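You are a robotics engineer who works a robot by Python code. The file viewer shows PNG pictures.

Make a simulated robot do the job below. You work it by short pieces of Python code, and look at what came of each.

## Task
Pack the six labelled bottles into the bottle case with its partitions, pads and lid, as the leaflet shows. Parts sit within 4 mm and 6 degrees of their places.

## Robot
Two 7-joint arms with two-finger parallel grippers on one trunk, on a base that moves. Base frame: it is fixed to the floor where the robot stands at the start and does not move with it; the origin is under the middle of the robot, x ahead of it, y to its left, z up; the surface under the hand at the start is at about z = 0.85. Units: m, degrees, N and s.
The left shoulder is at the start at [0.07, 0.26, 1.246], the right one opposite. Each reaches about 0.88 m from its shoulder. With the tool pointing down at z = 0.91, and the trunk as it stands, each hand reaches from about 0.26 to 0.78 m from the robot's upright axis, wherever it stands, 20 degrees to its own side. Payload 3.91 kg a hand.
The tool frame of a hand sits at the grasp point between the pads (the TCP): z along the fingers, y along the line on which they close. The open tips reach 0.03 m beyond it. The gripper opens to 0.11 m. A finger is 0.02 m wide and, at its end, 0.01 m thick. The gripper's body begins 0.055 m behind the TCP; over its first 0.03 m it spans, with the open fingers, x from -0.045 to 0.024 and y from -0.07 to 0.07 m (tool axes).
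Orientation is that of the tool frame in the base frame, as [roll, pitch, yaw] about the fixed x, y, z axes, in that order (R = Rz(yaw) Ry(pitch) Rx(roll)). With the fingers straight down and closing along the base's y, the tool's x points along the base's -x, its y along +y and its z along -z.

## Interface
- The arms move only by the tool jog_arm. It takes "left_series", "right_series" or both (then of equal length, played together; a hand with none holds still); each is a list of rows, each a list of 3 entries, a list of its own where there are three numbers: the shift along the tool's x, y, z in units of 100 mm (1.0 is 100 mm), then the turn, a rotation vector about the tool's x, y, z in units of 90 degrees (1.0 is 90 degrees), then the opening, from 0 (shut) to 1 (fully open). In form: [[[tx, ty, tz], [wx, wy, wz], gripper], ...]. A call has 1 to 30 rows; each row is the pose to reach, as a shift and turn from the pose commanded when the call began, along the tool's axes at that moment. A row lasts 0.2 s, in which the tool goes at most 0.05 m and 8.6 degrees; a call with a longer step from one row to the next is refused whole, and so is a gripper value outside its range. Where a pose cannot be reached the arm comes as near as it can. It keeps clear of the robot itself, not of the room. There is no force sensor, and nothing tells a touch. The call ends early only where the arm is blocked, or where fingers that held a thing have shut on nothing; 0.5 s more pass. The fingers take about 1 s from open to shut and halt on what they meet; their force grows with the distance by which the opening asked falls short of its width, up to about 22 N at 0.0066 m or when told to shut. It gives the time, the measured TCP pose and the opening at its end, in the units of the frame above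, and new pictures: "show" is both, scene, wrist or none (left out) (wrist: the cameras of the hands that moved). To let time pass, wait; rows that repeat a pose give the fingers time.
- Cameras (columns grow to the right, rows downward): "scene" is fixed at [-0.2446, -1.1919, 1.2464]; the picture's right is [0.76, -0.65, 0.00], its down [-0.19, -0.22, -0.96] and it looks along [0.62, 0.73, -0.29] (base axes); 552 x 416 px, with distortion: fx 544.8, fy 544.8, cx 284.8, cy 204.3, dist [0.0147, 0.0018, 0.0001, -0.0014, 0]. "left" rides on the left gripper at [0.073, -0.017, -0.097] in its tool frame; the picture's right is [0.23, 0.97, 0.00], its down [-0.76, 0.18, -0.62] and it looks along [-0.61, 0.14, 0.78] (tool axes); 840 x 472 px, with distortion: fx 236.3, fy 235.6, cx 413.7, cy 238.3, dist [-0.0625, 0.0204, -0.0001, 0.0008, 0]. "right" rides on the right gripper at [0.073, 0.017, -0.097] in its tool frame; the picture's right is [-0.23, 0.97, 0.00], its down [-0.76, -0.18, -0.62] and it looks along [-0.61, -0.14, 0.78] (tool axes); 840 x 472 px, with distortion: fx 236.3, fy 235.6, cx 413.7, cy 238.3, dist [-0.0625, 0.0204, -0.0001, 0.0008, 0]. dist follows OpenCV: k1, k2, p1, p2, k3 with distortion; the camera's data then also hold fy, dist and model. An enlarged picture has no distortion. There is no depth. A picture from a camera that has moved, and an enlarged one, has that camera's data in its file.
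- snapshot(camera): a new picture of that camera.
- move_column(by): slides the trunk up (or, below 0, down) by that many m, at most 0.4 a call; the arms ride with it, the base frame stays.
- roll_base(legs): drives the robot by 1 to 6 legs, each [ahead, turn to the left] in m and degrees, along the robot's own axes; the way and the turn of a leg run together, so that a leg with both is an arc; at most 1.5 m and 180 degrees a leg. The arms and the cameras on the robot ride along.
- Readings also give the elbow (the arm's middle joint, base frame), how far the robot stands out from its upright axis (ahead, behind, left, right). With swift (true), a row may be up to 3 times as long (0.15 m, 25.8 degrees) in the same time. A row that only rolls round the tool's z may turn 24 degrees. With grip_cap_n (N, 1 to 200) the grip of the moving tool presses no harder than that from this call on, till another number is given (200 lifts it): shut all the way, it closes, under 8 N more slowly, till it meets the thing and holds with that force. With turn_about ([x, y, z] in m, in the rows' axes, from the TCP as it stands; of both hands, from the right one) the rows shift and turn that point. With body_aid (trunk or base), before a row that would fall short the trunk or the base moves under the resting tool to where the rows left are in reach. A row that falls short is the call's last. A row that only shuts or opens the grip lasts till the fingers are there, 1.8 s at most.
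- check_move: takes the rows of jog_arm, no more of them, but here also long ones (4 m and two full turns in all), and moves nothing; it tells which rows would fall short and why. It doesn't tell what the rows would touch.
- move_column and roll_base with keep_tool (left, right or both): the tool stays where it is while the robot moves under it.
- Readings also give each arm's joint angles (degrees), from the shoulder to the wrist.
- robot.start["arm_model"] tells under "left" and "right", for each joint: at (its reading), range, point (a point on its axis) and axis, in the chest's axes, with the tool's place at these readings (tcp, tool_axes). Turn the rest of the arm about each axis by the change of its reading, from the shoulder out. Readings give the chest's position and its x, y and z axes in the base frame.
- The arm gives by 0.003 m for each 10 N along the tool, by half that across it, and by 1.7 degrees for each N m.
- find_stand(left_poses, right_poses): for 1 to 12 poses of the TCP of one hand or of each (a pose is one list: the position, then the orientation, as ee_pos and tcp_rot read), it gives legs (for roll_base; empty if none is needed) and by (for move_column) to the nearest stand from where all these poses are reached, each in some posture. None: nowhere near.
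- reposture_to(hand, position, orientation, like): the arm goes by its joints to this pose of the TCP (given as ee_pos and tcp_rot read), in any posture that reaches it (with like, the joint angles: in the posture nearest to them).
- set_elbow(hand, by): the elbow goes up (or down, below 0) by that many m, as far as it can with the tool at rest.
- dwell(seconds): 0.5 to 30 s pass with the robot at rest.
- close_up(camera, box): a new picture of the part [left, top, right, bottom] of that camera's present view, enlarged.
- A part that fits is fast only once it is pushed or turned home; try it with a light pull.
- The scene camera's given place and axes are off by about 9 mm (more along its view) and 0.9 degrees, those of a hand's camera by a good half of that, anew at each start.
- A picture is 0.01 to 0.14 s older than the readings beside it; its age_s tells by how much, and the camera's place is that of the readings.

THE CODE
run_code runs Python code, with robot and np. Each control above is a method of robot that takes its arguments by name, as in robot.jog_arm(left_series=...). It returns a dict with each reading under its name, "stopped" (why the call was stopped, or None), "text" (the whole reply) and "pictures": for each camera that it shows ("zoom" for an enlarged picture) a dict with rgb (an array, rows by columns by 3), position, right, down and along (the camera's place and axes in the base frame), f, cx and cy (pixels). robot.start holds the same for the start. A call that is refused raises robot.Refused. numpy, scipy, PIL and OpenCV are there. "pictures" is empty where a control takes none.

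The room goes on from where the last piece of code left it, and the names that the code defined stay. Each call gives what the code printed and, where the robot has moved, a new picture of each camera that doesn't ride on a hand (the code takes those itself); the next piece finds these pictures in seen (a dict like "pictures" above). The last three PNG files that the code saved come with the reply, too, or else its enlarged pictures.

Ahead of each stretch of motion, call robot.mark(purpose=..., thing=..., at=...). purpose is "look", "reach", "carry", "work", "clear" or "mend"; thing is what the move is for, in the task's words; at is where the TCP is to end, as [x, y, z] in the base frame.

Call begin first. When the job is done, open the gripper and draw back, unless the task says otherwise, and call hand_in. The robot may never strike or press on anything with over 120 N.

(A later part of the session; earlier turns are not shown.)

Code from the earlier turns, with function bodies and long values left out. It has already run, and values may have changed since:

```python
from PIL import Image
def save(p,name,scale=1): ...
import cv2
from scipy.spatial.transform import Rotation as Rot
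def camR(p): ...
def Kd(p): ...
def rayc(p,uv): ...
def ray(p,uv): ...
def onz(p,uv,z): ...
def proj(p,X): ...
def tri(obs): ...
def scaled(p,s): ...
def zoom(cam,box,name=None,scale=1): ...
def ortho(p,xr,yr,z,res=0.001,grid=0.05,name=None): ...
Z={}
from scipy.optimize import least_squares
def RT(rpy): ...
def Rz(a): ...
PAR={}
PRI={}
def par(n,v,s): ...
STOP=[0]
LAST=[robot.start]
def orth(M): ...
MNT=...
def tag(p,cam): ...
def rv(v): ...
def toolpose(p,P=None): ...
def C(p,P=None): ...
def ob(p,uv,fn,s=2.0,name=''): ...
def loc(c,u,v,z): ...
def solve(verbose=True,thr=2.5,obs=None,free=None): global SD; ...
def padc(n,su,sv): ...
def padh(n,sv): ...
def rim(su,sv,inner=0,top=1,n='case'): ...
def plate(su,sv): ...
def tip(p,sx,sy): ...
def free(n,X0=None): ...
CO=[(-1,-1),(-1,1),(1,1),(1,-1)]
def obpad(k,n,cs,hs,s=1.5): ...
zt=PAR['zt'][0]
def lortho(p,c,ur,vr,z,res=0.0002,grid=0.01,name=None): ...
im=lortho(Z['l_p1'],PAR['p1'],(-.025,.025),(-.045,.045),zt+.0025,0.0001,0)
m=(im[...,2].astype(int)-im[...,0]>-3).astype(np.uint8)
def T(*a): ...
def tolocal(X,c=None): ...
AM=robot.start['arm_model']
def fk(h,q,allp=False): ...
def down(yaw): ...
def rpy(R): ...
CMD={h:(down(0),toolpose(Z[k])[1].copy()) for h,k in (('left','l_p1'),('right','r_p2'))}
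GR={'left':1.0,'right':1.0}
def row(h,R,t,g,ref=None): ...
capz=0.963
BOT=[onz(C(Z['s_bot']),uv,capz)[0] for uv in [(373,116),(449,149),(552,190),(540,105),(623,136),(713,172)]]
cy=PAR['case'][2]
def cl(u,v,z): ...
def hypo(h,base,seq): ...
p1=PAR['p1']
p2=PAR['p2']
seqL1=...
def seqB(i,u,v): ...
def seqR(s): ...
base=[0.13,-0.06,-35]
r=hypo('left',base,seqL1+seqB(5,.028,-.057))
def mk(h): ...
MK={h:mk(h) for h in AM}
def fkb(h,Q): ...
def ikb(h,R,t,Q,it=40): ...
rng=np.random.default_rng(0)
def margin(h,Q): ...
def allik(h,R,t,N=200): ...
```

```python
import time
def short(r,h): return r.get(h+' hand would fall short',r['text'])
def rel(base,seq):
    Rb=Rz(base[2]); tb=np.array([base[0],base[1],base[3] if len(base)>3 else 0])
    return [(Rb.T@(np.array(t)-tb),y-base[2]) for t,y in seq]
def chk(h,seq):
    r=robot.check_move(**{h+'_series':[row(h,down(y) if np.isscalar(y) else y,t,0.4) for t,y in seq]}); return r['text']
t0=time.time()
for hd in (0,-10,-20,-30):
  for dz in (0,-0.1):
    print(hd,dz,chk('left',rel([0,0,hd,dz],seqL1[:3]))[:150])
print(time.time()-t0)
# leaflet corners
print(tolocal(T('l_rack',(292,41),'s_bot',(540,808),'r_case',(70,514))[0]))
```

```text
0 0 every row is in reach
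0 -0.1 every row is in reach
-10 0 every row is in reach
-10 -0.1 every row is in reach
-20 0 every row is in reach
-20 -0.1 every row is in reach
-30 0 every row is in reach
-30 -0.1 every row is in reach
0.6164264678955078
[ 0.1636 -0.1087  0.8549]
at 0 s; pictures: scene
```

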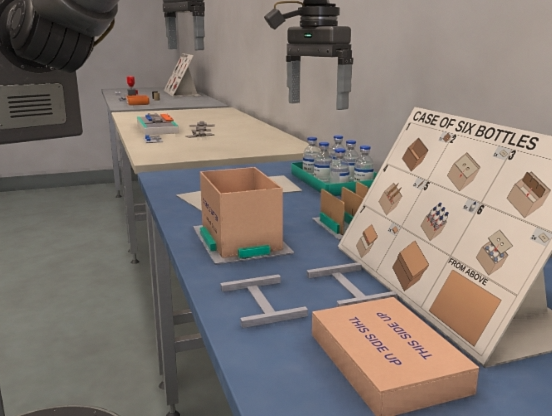

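```python
sA=[(cl(0,0,1.03),cy),(cl(0,0,0.887),cy),(cl(0,0,1.04),cy)]
sP=seqR(1)
sB=seqB(5,.028,-.057)+seqB(3,-.028,-.057)
sC=[(cl(0,0,1.04),cy),(loc(p2,0,0,1.0),p2[2]),(loc(p2,0,0,0.881),p2[2]),(loc(p2,0,0,1.03),p2[2]),(cl(0,0,1.03),cy),(cl(0,0,1.0),cy)]
def fails(txt):
    if 'every row' in txt: return 'ok'
    return txt.split('row ')[1].split(' (')[0].replace(' ','')
t0=time.time()
for hd in (-35,-45,-55):
  for bx,by in [(0.05,-0.05),(0.1,-0.05),(0.05,-0.1),(0.1,-0.1),(0.14,-0.05),(0.05,-0.15),(0.1,0.0)]:
    for dz in (0,):
        b=[bx,by,hd,dz]
        print(b,[fails(chk('left',rel(b,s))) for s in (seqL1,sA+sP,sA[:1]+sB,sC)])
print(time.time()-t0)
```

```text
[0.05, -0.05, -35, 0] ['ok', '4,5,6,7', '2,3,4,5,8,9,10,11', '2,3,4,5']
[0.1, -0.05, -35, 0] ['1,3', '4,5,6', '2,3,4,5,8,9,10,11,12,13', '2,3,4,5']
[0.05, -0.1, -35, 0] ['1,3,4', '4,5,6', '2,3,4,5,8,9,10,11', '2,3,4,5']
[0.1, -0.1, -35, 0] ['1,2,3,4', 'ok', '2,3,4,5,8,9,10,11', '2,3,4,5']
[0.14, -0.05, -35, 0] ['1,2,3,4', '1,4,5,6', '1,2,3,4,5,6,7,8,9,10,11,12,13', '2,3,4']
[0.05, -0.15, -35, 0] ['1,2,3,4', 'ok', '2,3,4,5,8,9,10,11', '2,3,4,5']
[0.1, 0.0, -35, 0] ['4', '1,4,5,6,7,10,11,12,13', '1,2,3,4,5,6,7,8,9,10,11,12,13', '1,2,3,4,5']
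[0.05, -0.05, -45, 0] ['1,2,3,4', '4,5,6', '2,3,4,5,8,9,10,11', '2,3,4,5']
[0.1, -0.05, -45, 0] ['1,2,3,4', 'ok', '2,3,4,5,8,9,10,11', '2,3,4,5']
[0.05, -0.1, -45, 0] ['1,2,3,4', 'ok', '2,3,4,5,8,9,10,11', '2,3,4,5']
[0.1, -0.1, -45, 0] ['1,2,3,4', 'ok', '2,3,4,5,8,9,10,11', '2,3,4,5']
[0.14, -0.05, -45, 0] ['1,2,3,4', 'ok', '2,3,4,5,8,9,10,11', '2,3,4']
[0.05, -0.15, -45, 0] ['1,2,3,4', 'ok', '2,3,4,5,8,9,10,11', '2,3,4,5']
[0.1, 0.0, -45, 0] ['1,3', '4,5,6', '2,3,4,5,8,9,10,11', '2,3,4']
[0.05, -0.05, -55, 0] ['1,2,3,4', 'ok', '2,3,4,5,8,9,10,11', '2,3,4,5']
[0.1, -0.05, -55, 0] ['1,2,3,4', 'ok', '2,3,4,5,8,9,10,11', '2,3,4']
[0.05, -0.1, -55, 0] ['1,2,3,4', 'ok', '2,3,4,5,8,9,10,11', '2,3,4,5']
[0.1, -0.1, -55, 0] ['1,2,3,4', 'ok', '2,3,4,5,8,9,10,11', '2,3,4,5']
[0.14, -0.05, -55, 0] ['1,2,3,4', 'ok', '2,3,4,5,8,9,10,11', '2,3,4,5']
[0.05, -0.15, -55, 0] ['1,2,3,4', '14', '2,3,4,5,8,9,10,11', '2,3,4,5']
[0.1, 0.0, -55, 0] ['1,2,3,4', 'ok', '2,3,4,5,8,9,10,11', '2,3,4']
36.23589897155762
at 0 s; pictures: scene
```

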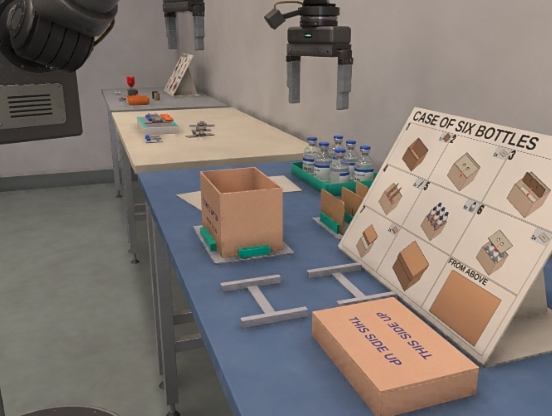

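```python
b=[0.1,-0.05,-45,0]
print(chk('left',rel(b,sA[:1]+sB[:2]))); print(chk('left',rel(b,sC[:3])))
print([ (np.round(t,3),y) for t,y in rel(b,sA[:1]+sB[:2])])
np.set_printoptions(precision=4,suppress=True,linewidth=160)
def fam(h,t,yaw,N=400,ch=1.246,mm=0):
    Q,pts=allik(h,down(yaw) if np.isscalar(yaw) else yaw,np.array(t)-[0,0,ch],N)
    o=np.argsort(pts[:,3,2]); keep=[]
    for i in o:
        if all(np.abs(Q[i]-Q[j]).max()>15 for j in keep) and margin(h,Q[i]).min()>=mm: keep.append(i)
    for i in keep: print('   ',np.round(Q[i]).astype(int),np.round(pts[i,3]+[0,0,ch],2))
for t in [(0.4,-0.03,1.0),(0.55,0.1,1.0),(0.6,0.25,1.0),(0.62,0.4,1.0),(0.45,0.5,1.0)]:
    print(t); fam('left',t,24)
```

```text
left hand would fall short: row 2, 3 (row 2: joint 3, 7 at its end (1 is at the shoulder); short by 0.158 m and 0.0 degrees; another posture of the arm reaches the last pose; with body_aid the robot looks for a place from which the rows are in reach)
left hand would fall short: row 2, 3 (row 2: joint 3, 7 at its end (1 is at the shoulder); short by 0.057 m and 0.0 degrees; another posture of the arm reaches the last pose; with body_aid the robot looks for a place from which the rows are in reach)
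[(array([ 0.397, -0.033,  1.03 ]), np.float64(24.05059836498361)), (array([0.668, 0.375, 1.043]), np.float64(24.05059836498361)), (array([0.668, 0.375, 0.978]), np.float64(24.05059836498361))]
(0.4, -0.03, 1.0)
    [  97   -4  -94  106  -84    5 -136] [0.44 0.2  1.29]
    [ 109   -6 -108  108  -65   11 -132] [0.43 0.19 1.36]
    [ 121  -12 -123  110  -43   16 -127] [0.39 0.16 1.42]
    [ 129  -18 -134  111  -27   18 -122] [0.36 0.12 1.45]
(0.55, 0.1, 1.0)
    [  97   12  -98   86  -84    7 -172] [0.44 0.31 1.29]
    [ 107   10 -116   90  -67   17 -166] [0.44 0.3  1.34]
    [ 115    5 -131   93  -50   23 -159] [0.42 0.27 1.39]
    [ 121   -1 -144   94  -34   27 -152] [0.41 0.24 1.42]
(0.6, 0.25, 1.0)
    [  98   26 -101   78  -84    8  165] [0.42 0.4  1.29]
    [ 107   24 -121   82  -68   19  172] [0.42 0.39 1.33]
    [ 112  -23  133   84   58   24 -126] [0.41 0.13 1.36]
(0.62, 0.4, 1.0)
    [  97   -8  101   63   84   11 -121] [0.45 0.24 1.28]
    [  98   36 -105   63  -84   11  140] [0.39 0.46 1.28]
    [ 106   34 -124   68  -72   21  147] [0.39 0.45 1.32]
    [ 104   -6  118   69   70   23 -129] [0.44 0.25 1.32]
    [ 112   30 -141   72  -57   30  156] [0.39 0.44 1.35]
    [ 110   -3  133   73   55   31 -138] [0.43 0.26 1.36]
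    [ 115    1  147   77   37   36 -148] [0.42 0.29 1.38]
(0.45, 0.5, 1.0)
    [  97   -4   95  103   84    6 -165] [0.45 0.27 1.29]
    [ 108   67 -111  103  -84    6  149] [0.24 0.6  1.29]
    [-66 114  60 104 -80   7 150] [0.24 0.6  1.3 ]
    [ 120   65 -130  104  -75    9  151] [0.24 0.59 1.32]
    [-54 118  40 105 -69  11 152] [0.24 0.59 1.34]
    [ 108   -2  111  106   66   12 -169] [0.43 0.28 1.35]
    [ 130   60 -147  106  -65   12  153] [0.24 0.58 1.36]
    [-47 124  24 106 -58  14 155] [0.25 0.57 1.38]
    [-41 134   6 108 -39  18 160] [0.27 0.53 1.42]
    [-41 144  -7 109 -22  20 165] [0.29 0.49 1.45]
at 0 s; pictures: scene
```

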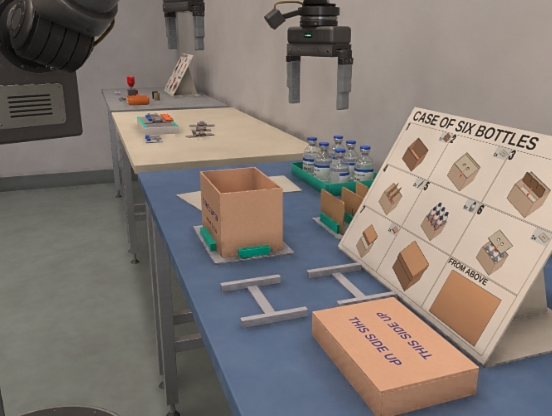

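```python
def addyaw(s,d): return [(t,y+d) for t,y in s]
sB2=addyaw(sA[:1]+seqB(5,.028,-.057)+seqB(3,-.028,-.057),90)
sC2=addyaw(sA[:1],90)+addyaw(sC[1:],180)
def chk(h,seq):
    rows=[];prev=np.zeros(3)
    for t,y in seq:
        r=row(h,down(y) if np.isscalar(y) else y,t,0.4); w=np.array(r[1]); n=np.linalg.norm(w)
        if n>1e-6:
            alt=w*(n-4)/n
            if np.linalg.norm(alt-prev)<np.linalg.norm(w-prev): w=alt
        prev=w; r[1]=[float(x) for x in w]; rows.append(r)
    return robot.check_move(**{h+'_series':rows})['text']
for hd in (-35,-42,-50):
  for bx,by in [(0.05,-0.05),(0.1,-0.05),(0.07,-0.08),(0.1,-0.1),(0.13,-0.07),(0.08,-0.02)]:
    for dz in (0,):
        b=[bx,by,hd,dz]
        print(b,[fails(chk('left',rel(b,s))) for s in (seqL1,sA+sP,sB2,sC2)])
```

```text
[0.05, -0.05, -35, 0] ['ok', '4,5,6,7', '2,3,4,5,8,9,10,11', 'ok']
[0.1, -0.05, -35, 0] ['1,3', '4,5,6', '2,3,4,10,11,12,13', 'ok']
[0.07, -0.08, -35, 0] ['1,3,4', '4,5,6', '2,3,4,5,8,9,10', 'ok']
[0.1, -0.1, -35, 0] ['1,2,3,4', 'ok', 'ok', 'ok']
[0.13, -0.07, -35, 0] ['1,2,3,4', 'ok', '11,12,13', 'ok']
[0.08, -0.02, -35, 0] ['ok', '4,5,6,7,10,11,12', '2,3,4,5,6,7,8,9,10,11,12,13', 'ok']
[0.05, -0.05, -42, 0] ['1,3,4', '4,5,6', '2,3,4,5,8,9,10', 'ok']
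[0.1, -0.05, -42, 0] ['1,2,3,4', 'ok', 'ok', 'ok']
[0.07, -0.08, -42, 0] ['1,2,3,4', 'ok', '4,10', 'ok']
[0.1, -0.1, -42, 0] ['1,2,3,4', 'ok', 'ok', 'ok']
[0.13, -0.07, -42, 0] ['1,2,3,4', 'ok', 'ok', 'ok']
[0.08, -0.02, -42, 0] ['3', '4,5,6', '2,3,4,5,10', 'ok']
[0.05, -0.05, -50, 0] ['1,2,3,4', 'ok', '4,10', 'ok']
[0.1, -0.05, -50, 0] ['1,2,3,4', 'ok', 'ok', 'ok']
[0.07, -0.08, -50, 0] ['1,2,3,4', 'ok', 'ok', 'ok']
[0.1, -0.1, -50, 0] ['1,2,3,4', 'ok', 'ok', 'ok']
[0.13, -0.07, -50, 0] ['1,2,3,4', 'ok', 'ok', 'ok']
[0.08, -0.02, -50, 0] ['1,2,3,4', 'ok', 'ok', 'ok']
at 0 s; pictures: scene
```

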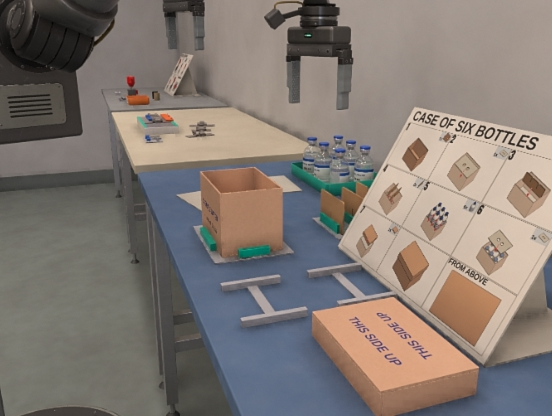

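```python
print([fails(chk('left',[(loc(p1,0,0,0.91),p1[2]),(loc(p1,du,dv,0.878),p1[2]+dy)])) for du,dv,dy in [(0,-.01,-3),(0,.01,-3),(.01,0,-3),(-.01,0,3)]])
from scipy.ndimage import gaussian_filter1d
def plan(h,wps,v=0.04,w=8.0,blend=0.03,nmin=1,g_by=1.0):
    """wps: list of (pos, yaw or R or None, grip or None). Returns poses, corners rounded, eased at both ends."""
    R,t=CMD[h]; g=GR[h]; Ts=[t];Rs=[R];Gs=[g]
    for wp in wps:
        wp=list(wp)+[None]*(3-len(wp))
        Ts.append(np.array(wp[0],float)); Rs.append(Rs[-1] if wp[1] is None else (down(wp[1]) if np.isscalar(wp[1]) else wp[1])); Gs.append(Gs[-1] if wp[2] is None else wp[2])
    W=[Rot.from_matrix(Rs[i].T@Rs[i+1]).as_rotvec() for i in range(len(wps))]
    d=[max(np.linalg.norm(Ts[i+1]-Ts[i])/v,np.degrees(np.linalg.norm(W[i]))/w,abs(Gs[i+1]-Gs[i])/0.2,1e-3) for i in range(len(wps))]
    S=np.r_[0,np.cumsum(d)]; tot=S[-1]
    def lin(s):
        i=min(max(np.searchsorted(S,s,side='right')-1,0),len(d)-1); f=(s-S[i])/d[i]
        return Rs[i]@rv(W[i]*f),Ts[i]+f*(Ts[i+1]-Ts[i]),Gs[i]+f*(Gs[i+1]-Gs[i])
    def at(s):
        R_,t_,g_=lin(s)
        for i in range(1,len(d)):
            b=min(blend/v,d[i-1]/2,d[i]/2)
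            if abs(s-S[i])<b:
                f=(s-S[i]+b)/(2*b); A,B,Cc=lin(S[i]-b),lin(S[i]),lin(S[i]+b)
                t_=(1-f)**2*A[1]+2*f*(1-f)*B[1]+f*f*Cc[1]; R_=orth((1-f)**2*A[0]+2*f*(1-f)*B[0]+f*f*Cc[0])
        return R_,t_,g_
    n=max(nmin,int(np.ceil(tot+1.4))) if tot>0.3 or nmin>1 else 1
    k=np.arange(n); wt=np.minimum(1,np.minimum((k+1)*0.4,(n-k)*0.4)); s=np.cumsum(wt)/wt.sum()*tot
    return [at(x) for x in s]
def note(r,hs=('left',)):
    LAST[0]=r; STOP[0]+=1
    for h in hs:
        e=np.array(r[h+'_ee_pos'])-CMD[h][1]; er=np.degrees(Rot.from_matrix(RT(r[h+'_tcp_rot'])@CMD[h][0].T).as_rotvec())
        print('t=%.1f'%r['t'],h,r[h+'_ee_pos'],'err mm',np.round(e*1000,1),'deg',np.round(er,1),'w',r[h+'_gripper_width'],'q',np.round(r[h+'_joint angles']).astype(int),'chest z',r['chest position'][2],'STOPPED '+str(r['stopped']) if r['stopped'] else '')
    if r['stopped']: print(r['text'])
def play(P,**kw):
    hs=list(P); n=len(P[hs[0]]); i=0
    while i<n:
        j=min(n,i+30) if n-i<=30 or n-i>=40 else i+(n-i)//2
        args={h+'_series':[row(h,*x) for x in P[h][i:j]] for h in hs}
        r=robot.jog_arm(**args,**kw)
        for h in hs: CMD[h]=(P[h][j-1][0],P[h][j-1][1]); GR[h]=P[h][j-1][2]
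        note(r,hs); i=j
        if r['stopped']: raise RuntimeError('stopped')
    return r
def go(h,wps,v=0.04,w=8.0,blend=0.03,nmin=1,**kw): return play({h:plan(h,wps,v,w,blend,nmin)},**kw)
def grip(h,g,**kw): return play({h:[(CMD[h][0],CMD[h][1],g)]},**kw)
def mark(p,thing,at): robot.mark(purpose=p,thing=thing,at=[round(float(x),4) for x in at])
def snap(cam,name=None,scale=1):
    p=tag(robot.snapshot(camera=cam)['pictures'][cam],cam)
    if scale!=1: p=scaled(p,scale)
    if name: save(p,name)
    return p
def look(cam,pts,name=None,pad=8,scale=None,ref=None):
    ref=ref or snap(cam); uv=proj(C(ref),np.array(pts)); H,W=ref['rgb'].shape[:2]
    box=[max(0,uv[:,0].min()-pad),max(0,uv[:,1].min()-pad),min(W,uv[:,0].max()+pad),min(H,uv[:,1].max()+pad)]
    return tag(zoom(cam,box,name,scale or (2 if cam=='scene' else 1.5)),cam)
tgt=loc(p1,0,0,zt+0.0025+0.03+0.012)
mark('reach','bottom pad',tgt)
go('left',[(loc(p1,0,0,1.0),p1[2],0.036/0.11),(tgt,p1[2],0.036/0.11)])
Z['a1']=look('left',[loc(p1,a*.055,b*.084,zt) for a,b in CO],'a.png')
Z['a2']=look('left',[loc(p1,a*.018,b*.04,zt+z) for a,b in CO for z in (0,.02)],'b.png')
Z['a3']=look('right',[loc(p1,a*.03,b*.05,zt+z) for a,b in CO for z in (0,.03)],'c.png')
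```

```text
['ok', 'ok', 'ok', 'ok']
t=2.8 left [0.4629, -0.0827, 0.8962] err mm [0.9 0.3 0.8] deg [ 0.2  0.3 -0.2] w 0.0364 q [ 103  -21 -131   83  -46   18 -172] chest z 1.2454
at 3 s; pictures: scene, a.png, b.png, c.png
```

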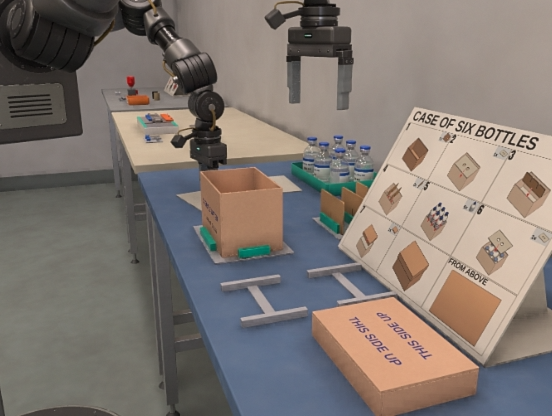

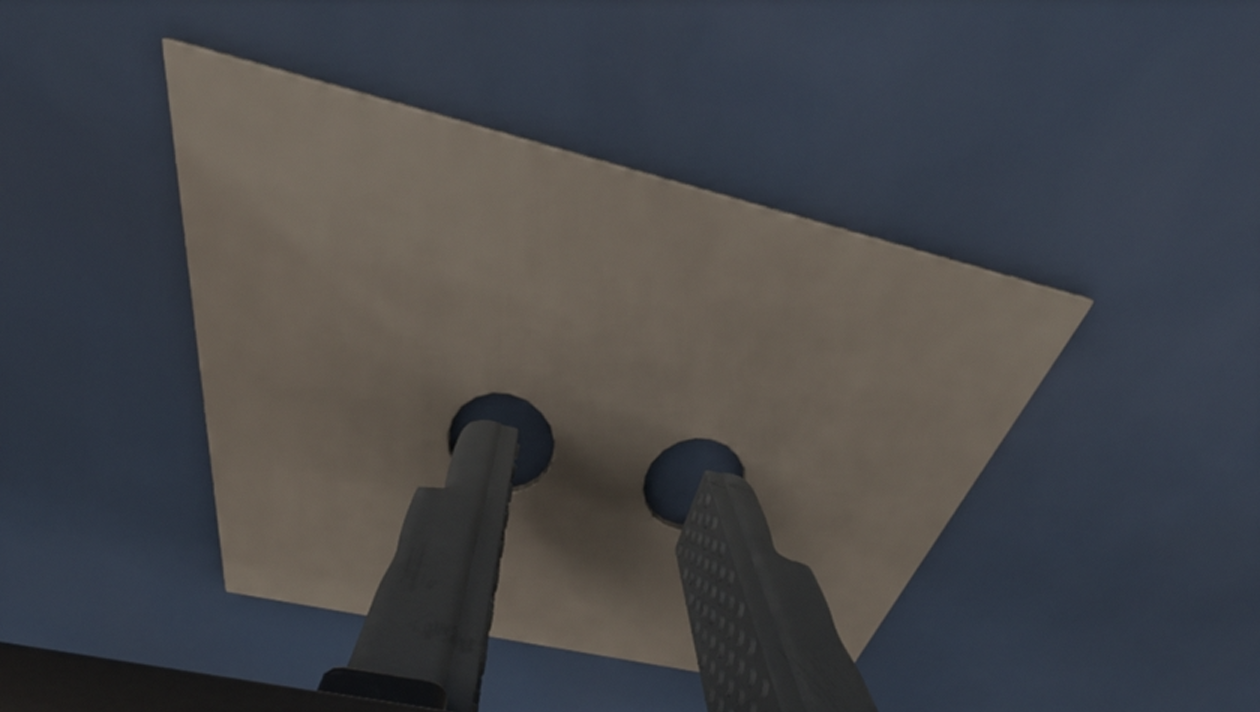

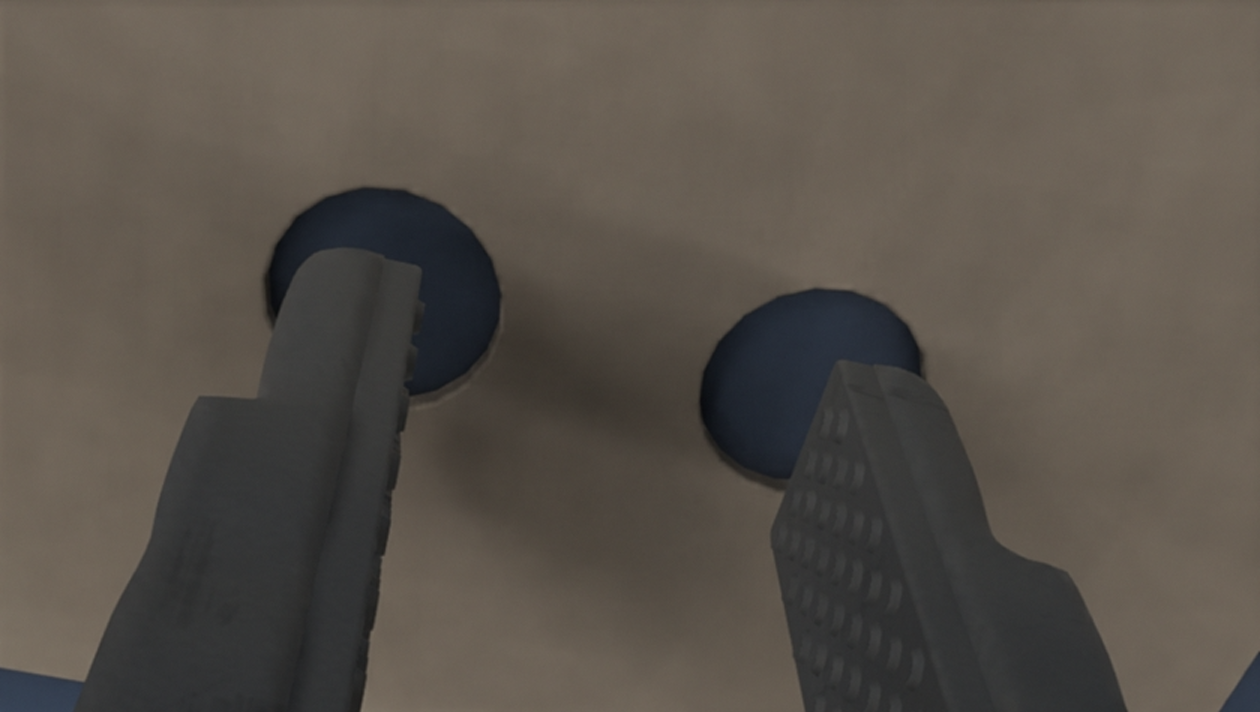

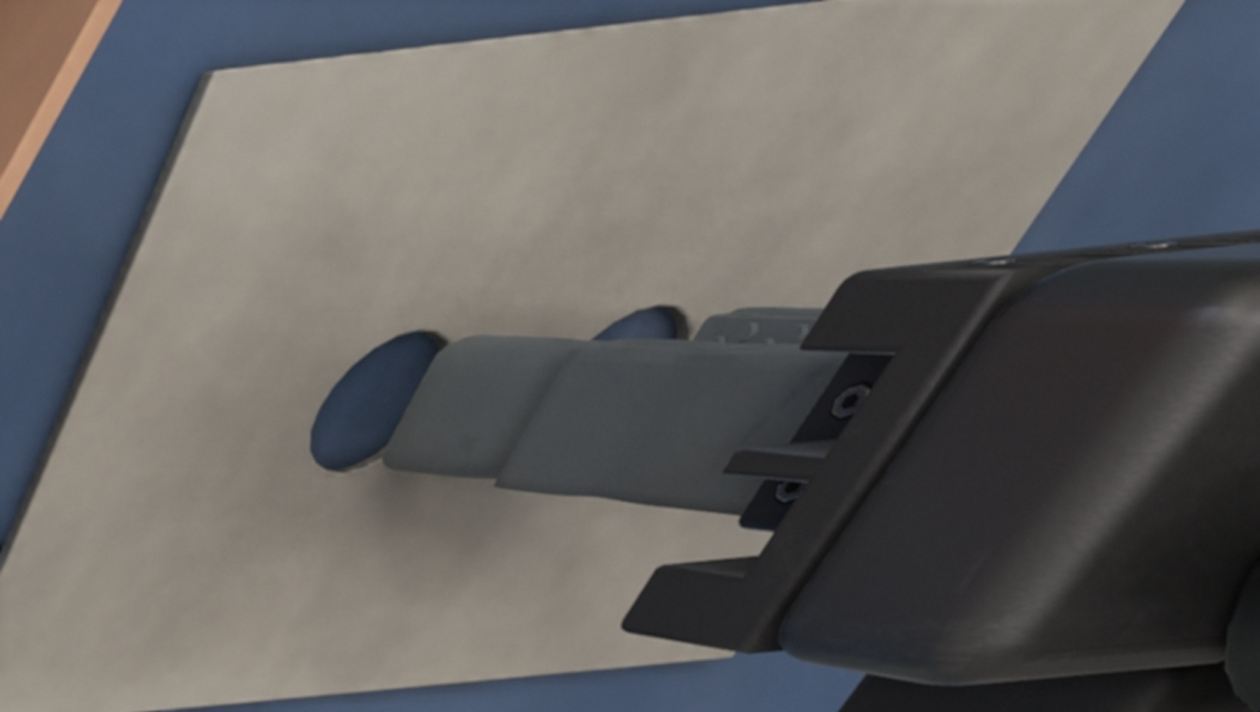

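```python
def same(p,ref):
    for k in ('stop','Rt','tt'): p[k]=ref[k]
    return p
same(Z['a3'],Z['r_p2'])
obpad('a1','p1',[(162.5,38),(1094,302),None,(226,591)],[None,None])
def seg(f,g): return lambda P: np.array([f(P),g(P)])
ob('a1',[(862,654)],seg(padc('p1',-1,1),padc('p1',1,1)),1.5); ob('a1',[(695,671),(493,636)],seg(padc('p1',1,-1),padc('p1',1,1)),1.5)
for sx,sy,uv in [(1,-1,(422,266)),(1,1,(838,358)),(-1,1,(769,538))]: ob('a2',uv,tip(Z['a2'],sx,sy),3,'tip')
solve(verbose=['m_left','zt','padD','padT','p1','tipD','case','caseD',Z['a1']['stop']])
R,t=toolpose(Z['a1']); print('pad centre in tool',R.T@(loc(PAR['p1'],0,0,PAR['zt'][0]+PAR['padT'][0])-t),'tool',t,rpy(R),'cmd',CMD['left'][1])
def draw(p,polys,name,col=(0,255,0)):
    im=p['rgb'].copy(); q=C(p)
    for pl in polys:
        uv=proj(q,pl)
        if len(uv)==1: cv2.circle(im,tuple(np.round(uv[0]*16).astype(int)),48,col,1,cv2.LINE_AA,4)
        else: cv2.polylines(im,[np.round(uv*16).astype(np.int32)],True,col,1,cv2.LINE_AA,4)
    Image.fromarray(im).save(name)
zp=PAR['zt'][0]+PAR['padT'][0]
circ=lambda c,u,v,r,z:[loc(c,u+r*np.cos(a),v+r*np.sin(a),z) for a in np.linspace(0,2*np.pi,40,endpoint=False)]
w_=Z['a2']['w']/2
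draw(Z['a2'],[circ(PAR['p1'],0,s*PAR['padD'][2]/2,0.0115,zp) for s in (1,-1)]+[[t+R@[a*.01,s*(w_+.005+b*.005),.03] for a,b in CO] for s in (1,-1)],'a.png')
lortho(Z['a2'],PAR['p1'],(-.025,.025),(-.045,.045),zp,0.0001,0.005,'b.png');
```

```text
rms 0.4376935832707367
m_left [-0.0045  0.0033  0.0083 -0.003   0.0039  0.0002] +- [0.0003 0.0004 0.0006 0.0017 0.0018 0.0014]
zt [0.8506] +- [0.0008]
padD [0.1666 0.1088 0.0439] +- [0.0004 0.0003 0.0004]
padT [0.0025] +- [0.0003]
p1 [ 0.4627 -0.0828 -8.16  ] +- [0.0005 0.0004 0.1066]
tipD [0.0098 0.0008 0.0298] +- [0.0001 0.0002 0.0004]
case [  0.3571  -0.354  -20.9973] +- [0.0005 0.0004 0.1311]
caseD [0.1746 0.1172 0.1222 0.003 ] +- [0.0006 0.0006 0.0005 0.0003]
n_left_1 [-0.0003  0.     -0.     -0.      0.0002  0.0003] +- [0.0004 0.0003 0.0004 0.001  0.001  0.0009]
pad centre in tool [-0.0006  0.0003  0.043 ] tool [ 0.4621 -0.0832  0.8961] [179.75338367587042, -0.17183879015105696, 171.79583980449198] cmd [ 0.462  -0.083   0.8954]
at 3 s; pictures: a.png, b.png
```

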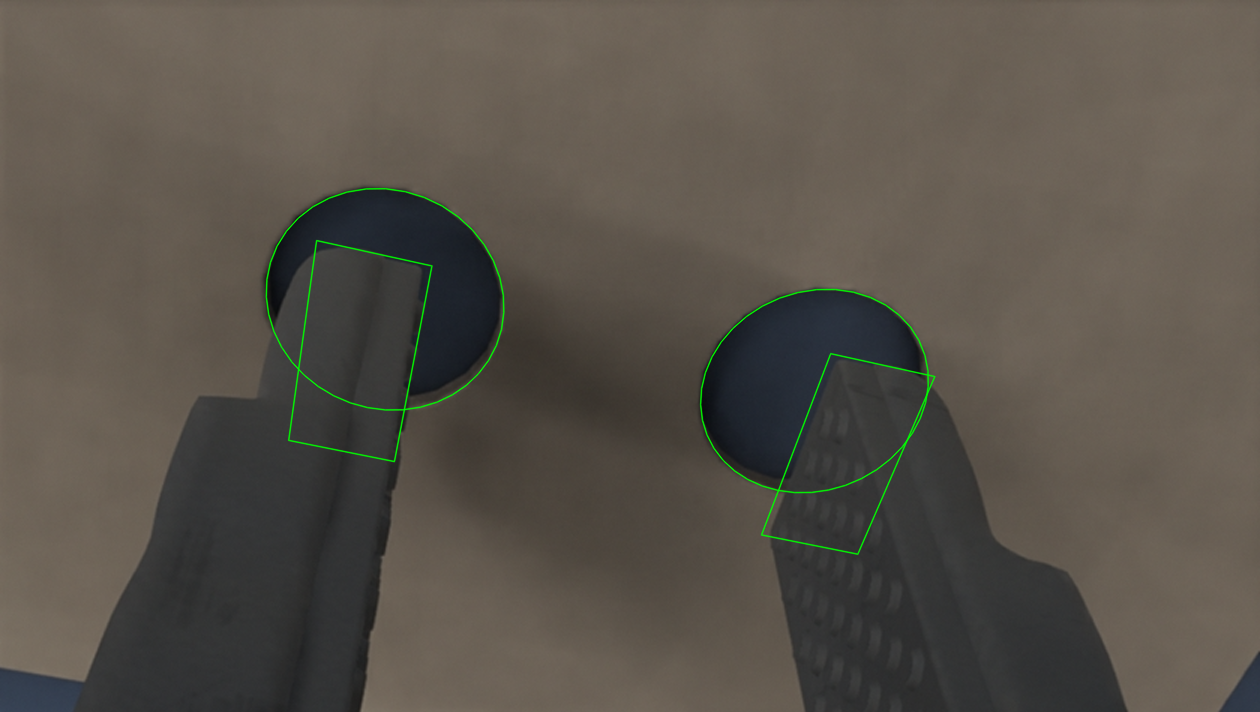

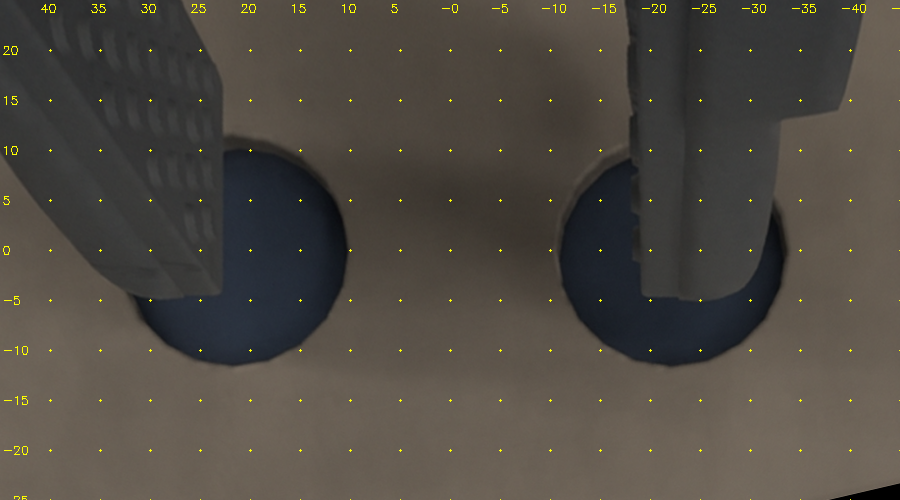

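```python
def toolshift(h,d): return CMD[h][1]+CMD[h][0]@np.array(d,float)
tgt=toolshift('left',[-0.0005,0,0.0155])
mark('reach','bottom pad',tgt)
go('left',[(toolshift('left',[-0.0005,0,0.006]),None,0.033/0.11),(tgt,)],v=0.004,blend=0.002)
Z['b1']=look('left',[loc(p1,a*.055,b*.084,zt) for a,b in CO],'a.png')
Z['b2']=look('left',[loc(p1,a*.018,b*.04,zt+z) for a,b in CO for z in (0,.01)],'b.png')
Z['b3']=same(look('right',[loc(p1,a*.03,b*.05,zt+z) for a,b in CO for z in (0,.01)],'c.png'),Z['r_p2'])
```

```text
t=4.1 left [0.4617, -0.0826, 0.8795] err mm [-0.8  0.4 -0.4] deg [ 0.2  0.2 -0.1] w 0.0331 q [ 101  -21 -132   81  -46   17 -173] chest z 1.2455
at 4 s; pictures: scene, a.png, b.png, c.png
```

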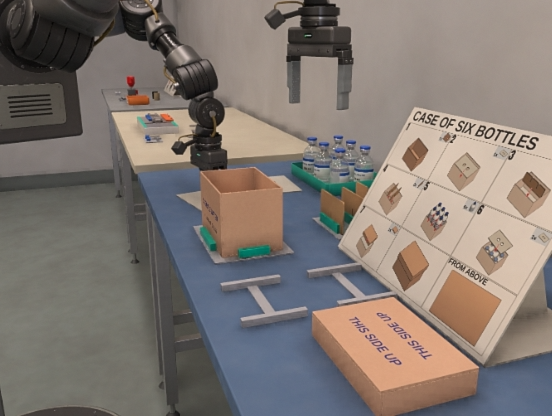

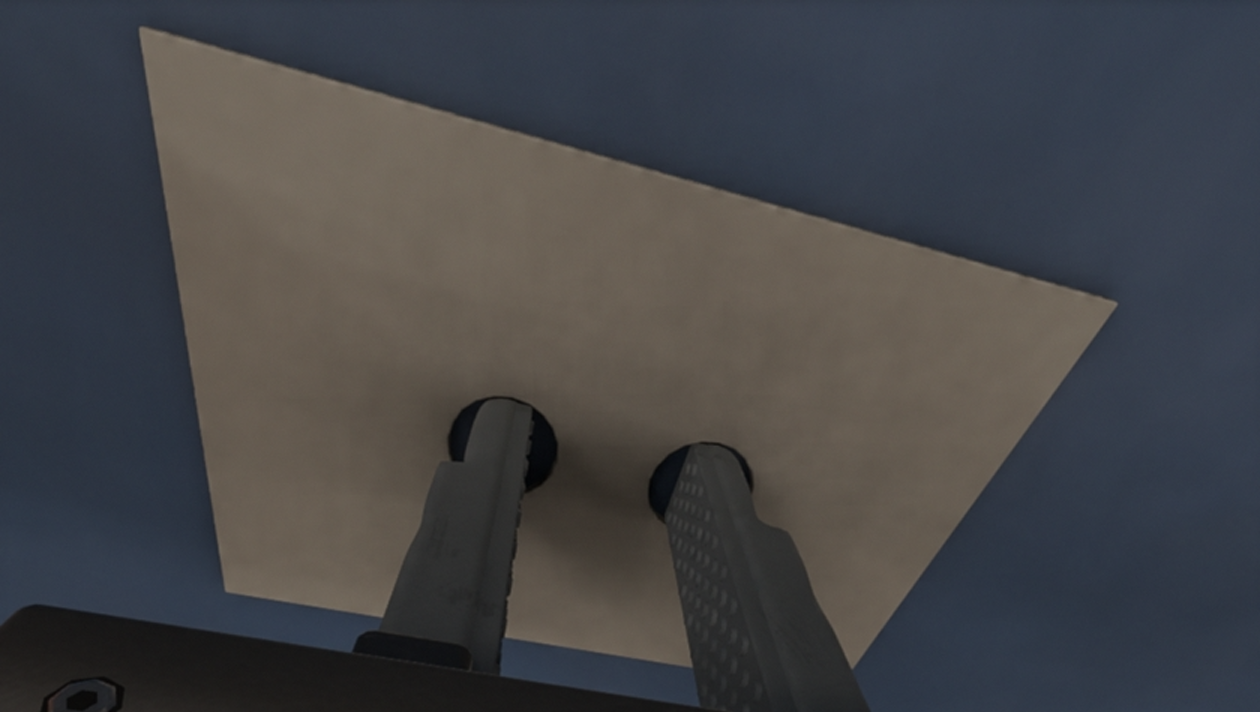

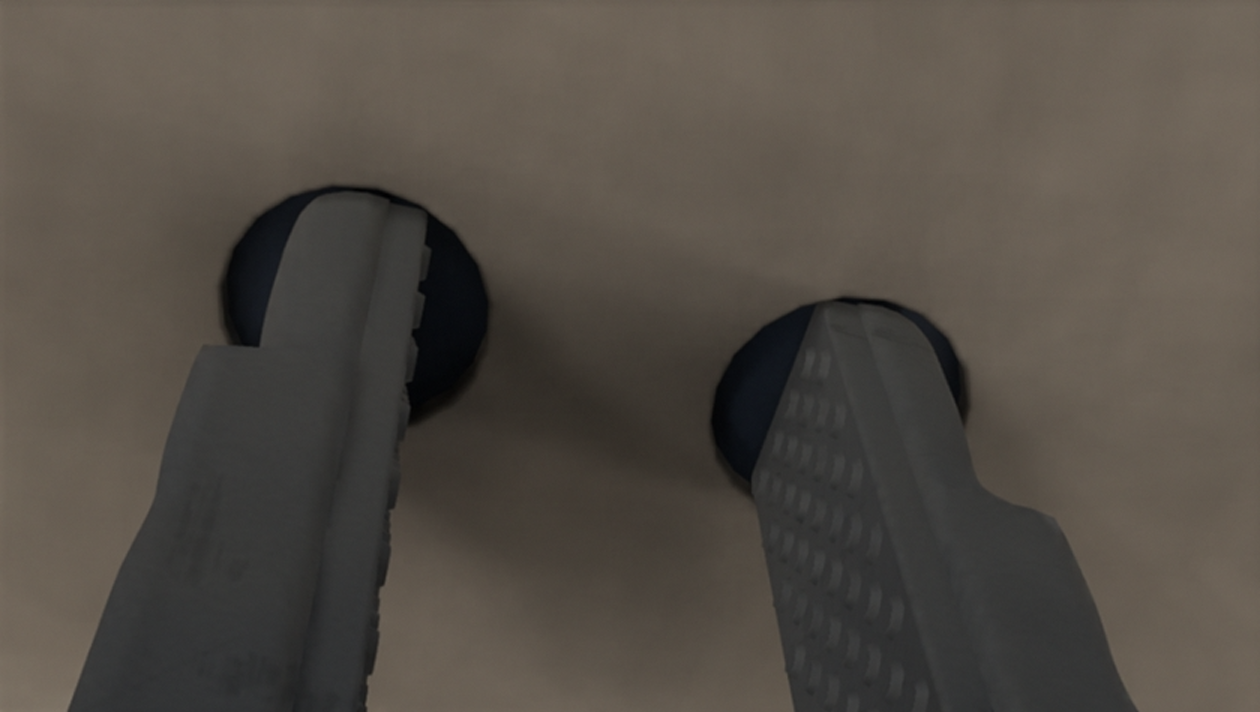

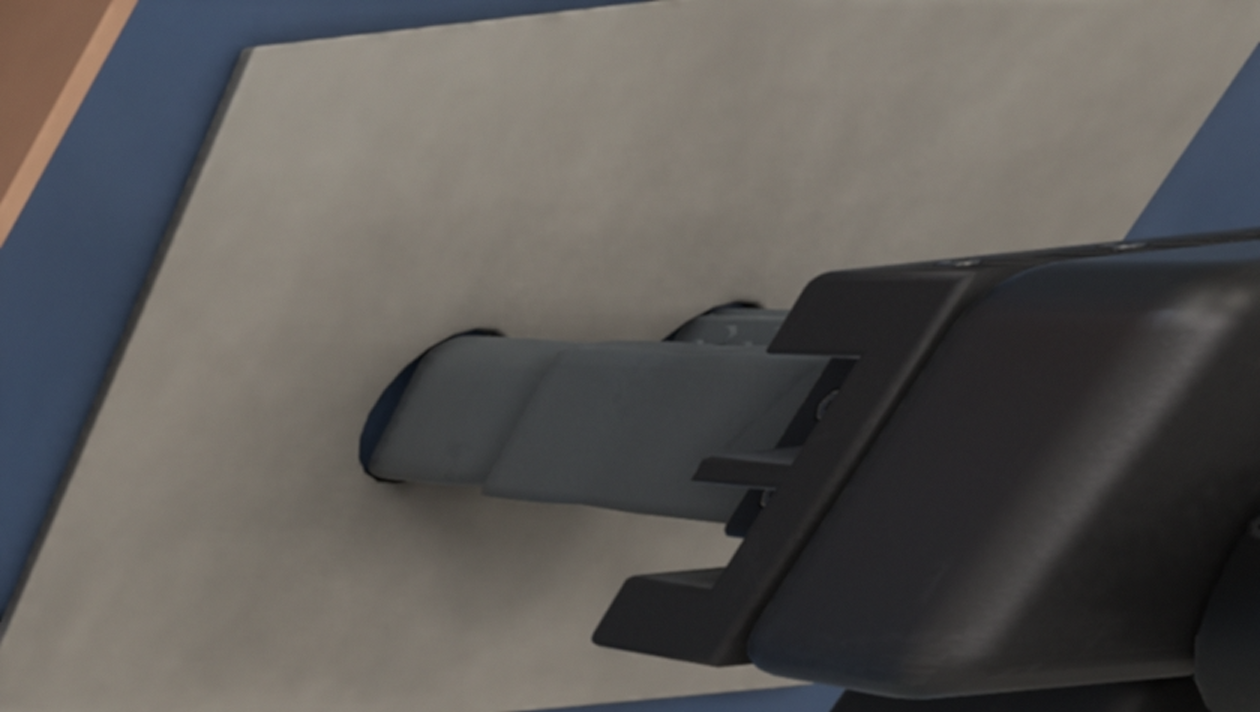

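```python
def CT(p):
    """camera in the tool frame"""
    m=PAR['m_'+p['cam']]; Rm,tm=MNT[p['cam']]; q=dict(p); q['position']=tm+Rm@m[:3]; q['right'],q['down'],q['along']=(Rm@rv(m[3:])).T; return q
def fitbody(obs,R0_,t0,sp=0.01,sr=0.1,frame=CT,quiet=False):
    """obs: (picture, uv or list of uv on a line, body point or two)"""
    cams=[frame(Z[k] if isinstance(k,str) else k) for k,_,_ in obs]
    sg=np.r_[np.broadcast_to(sp,3),np.broadcast_to(sr,3)]
    def res(y):
        x=y*sg; R=rv(x[3:])@R0_; t=t0+x[:3]; out=[y]
        for q,(k,uv,X) in zip(cams,obs):
            U=proj(q,np.array(X,float).reshape(-1,3)@R.T+t); uv=np.array(uv,float)
            if len(U)==1: out.append((U[0]-uv)/1.5)
            else:
                d=U[1]-U[0]; n=np.array([-d[1],d[0]])/np.linalg.norm(d); out.append((uv.reshape(-1,2)-U[0])@n/1.5)
        return np.concatenate(out)
    r=least_squares(res,np.zeros(6)); x=r.x*sg; sd=np.sqrt(np.diag(np.linalg.inv(r.jac.T@r.jac)))*sg
    if not quiet: print('t mm',np.round((t0+x[:3])*1000,2),'rot deg',np.round(np.degrees(x[3:]),2),'sd',np.round(sd[:3]*1000,2),np.round(np.degrees(sd[3:]),2),'res px',np.round(r.fun[6:]*1.5,1))
    return rv(x[3:])@R0_,t0+x[:3]
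def pc(su,sv): return [su*PAR['padD'][1]/2,sv*PAR['padD'][0]/2,0]
FL=np.diag([-1.,1,-1])
fitbody([('b1',(138.5,26.5),pc(-1,-1)),('b1',(1118,304),pc(-1,1)),('b1',(225,592),pc(1,-1)),('b1',[(856,665)],[pc(-1,1),pc(1,1)]),('b1',[(690,667),(510,638)],[pc(1,-1),pc(1,1)])],FL,np.array([0,0,0.0275]));
```

```text
t mm [ 0.26  0.31 27.35] rot deg [ 0.34 -0.27  0.04] sd [0.14 0.34 0.2 ] [0.35 0.24 0.11] res px [ 0.2  0.2  0.2 -0.1 -0.6  0.  -0.1  0.2  0.1]
at 4 s; pictures: none, as the robot has not moved
```

```python
grip('left',0.0,grip_cap_n=15)
Z['c2']=look('left',[loc(p1,a*.018,b*.04,zt+z) for a,b in CO for z in (0,.01)],'b.png')
w=LAST[0]['left_gripper_width']
if w>0.015:
    mark('carry','bottom pad',cl(0,0,0.887))
    go('left',[(CMD['left'][1]+[0,0,0.02],)],v=0.01)
    Z['c1']=look('left',[loc(p1,a*.058,b*.086,zt+0.02) for a,b in CO],'a.png')
```

```text
t=5.4 left [0.4612, -0.0824, 0.8794] err mm [-1.3  0.6 -0.5] deg [-0.  0. -0.] w 0.02 q [ 101  -21 -132   82  -45   16 -172] chest z 1.2454 
t=6.5 left [0.461, -0.0834, 0.8985] err mm [-1.5 -0.4 -1.4] deg [-0.  0. -0.] w 0.02 q [ 104  -20 -130   84  -46   17 -172] chest z 1.2454
at 7 s; pictures: scene, b.png, a.png
```

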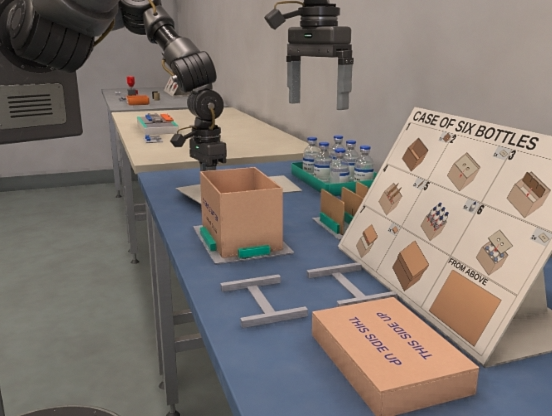

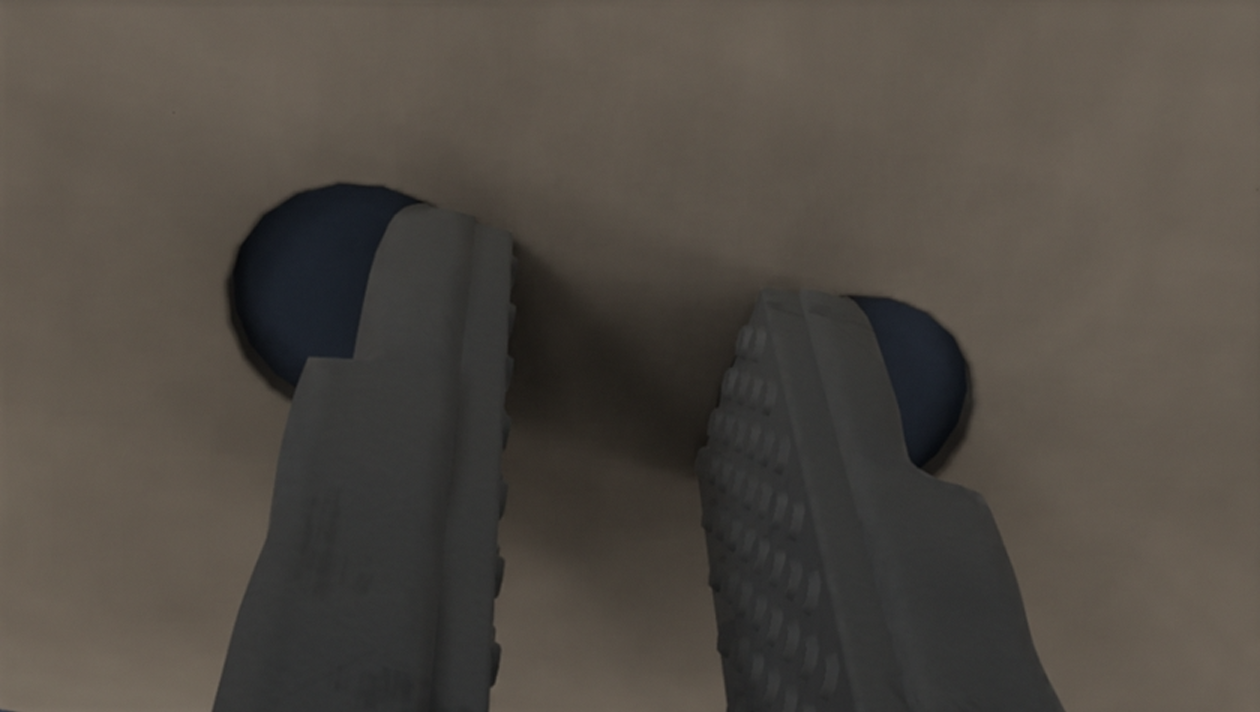

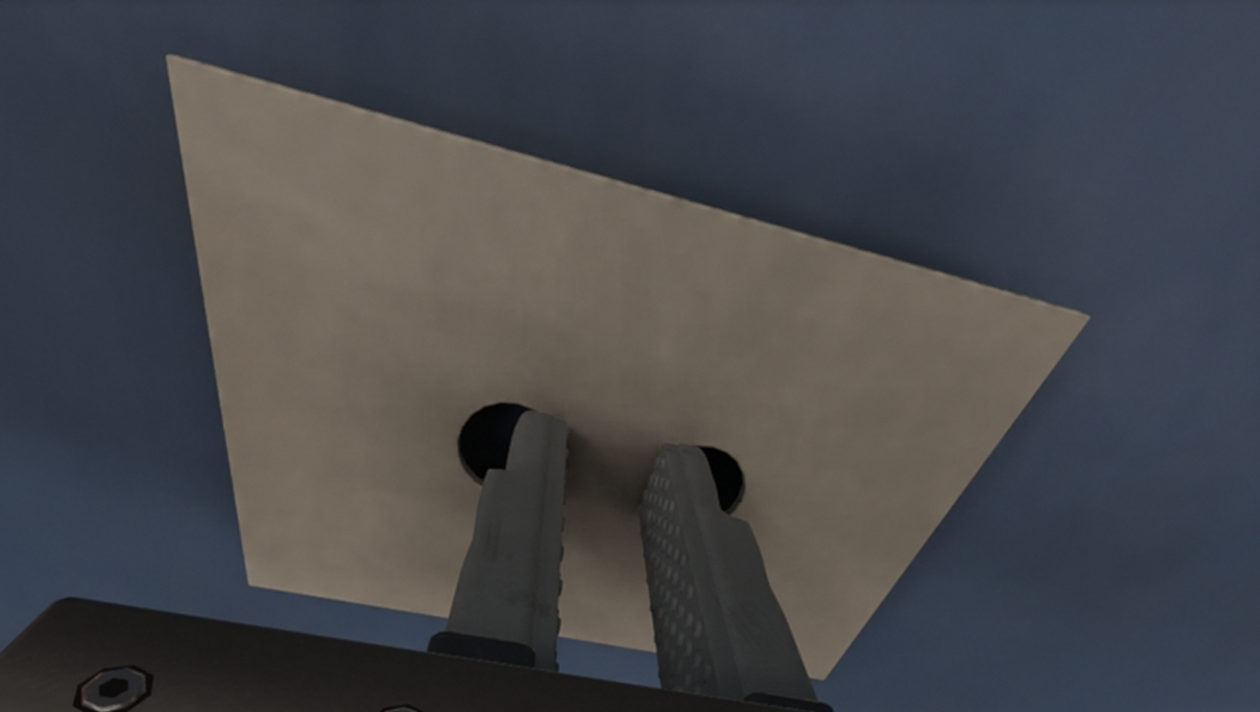

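```python
cy=PAR['case'][2]; zt=PAR['zt'][0]
Lg,ang=0.128,-49
rad=Lg/np.radians(ang); b=[rad*np.sin(np.radians(ang)),rad*(1-np.cos(np.radians(ang))),ang]; print(b)
(t_,y_),=rel(b,[(cl(0,0,1.04),cy)]); print(t_,y_)
print([fails(chk('left',[(t_,y_)]+rel(b,s))) for s in (sA+sP,sB2,sC2)])
mark('carry','bottom pad',cl(0,0,0.887))
go('left',[(CMD['left'][1]+[0,0,0.04],),(t_,y_)],v=0.03,w=6)
print('stands out',LAST[0]['stands out'])
def base_of(r): return np.array(r['robot x, y, heading'],float)
def roll(legs,**kw):
    r=robot.roll_base(legs=legs,**kw); LAST[0]=r; STOP[0]+=1; print(r['text']); return r
RELCMD={h:(CMD[h][0].copy(),CMD[h][1].copy()) for h in CMD}
r=roll([[Lg,ang]])
Z['d0']=snap('left','a.png',1.5); Z['d0r']=snap('right','b.png')
```

```text
[np.float64(0.1129578415147229), np.float64(-0.05147785414654781), -49]
[ 0.3885 -0.0142  1.04  ] 28.002706326368852
['ok', 'ok', 'ok']
t=8.8 left [0.3888, -0.0146, 1.041] err mm [ 0.3 -0.4  1. ] deg [ 0.   0.1 -0. ] w 0.02 q [ 119   -5 -111  114  -57   17 -123] chest z 1.2454 
stands out [0.482, 0.284, 0.323, 0.624]
t: 11.5
left_ee_pos: [0.3568, -0.354, 1.0405]
left_tcp_rot: [179.9, 0.0, 158.6]
left_gripper_width: 0.02
left_joint angles: [118.8, -4.8, -111.2, 114.4, -57.0, 16.9, -123.5]
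left_elbow: [0.5294, -0.2268, 1.4175]
right_ee_pos: [0.0176, -0.6988, 1.1549]
right_tcp_rot: [179.9, 0.0, 130.8]
right_gripper_width: 0.1099
right_joint angles: [-21.2, 130.7, 16.8, 108.9, -66.9, 31.9, 129.4]
right_elbow: [-0.1724, -0.5473, 1.4687]
trunk travel left (down, up): [-0.756, 0.184]
robot x, y, heading: [0.1158, -0.055, -49.2]
stands out: [0.482, 0.284, 0.323, 0.623]
chest position: [0.1133, -0.0514, 1.2464]
chest axes: [[0.6534, -0.757, 0.0001], [0.757, 0.6534, -0.0003], [0.0001, 0.0002, 1.0]]
at 12 s; pictures: scene, a.png, b.png
```

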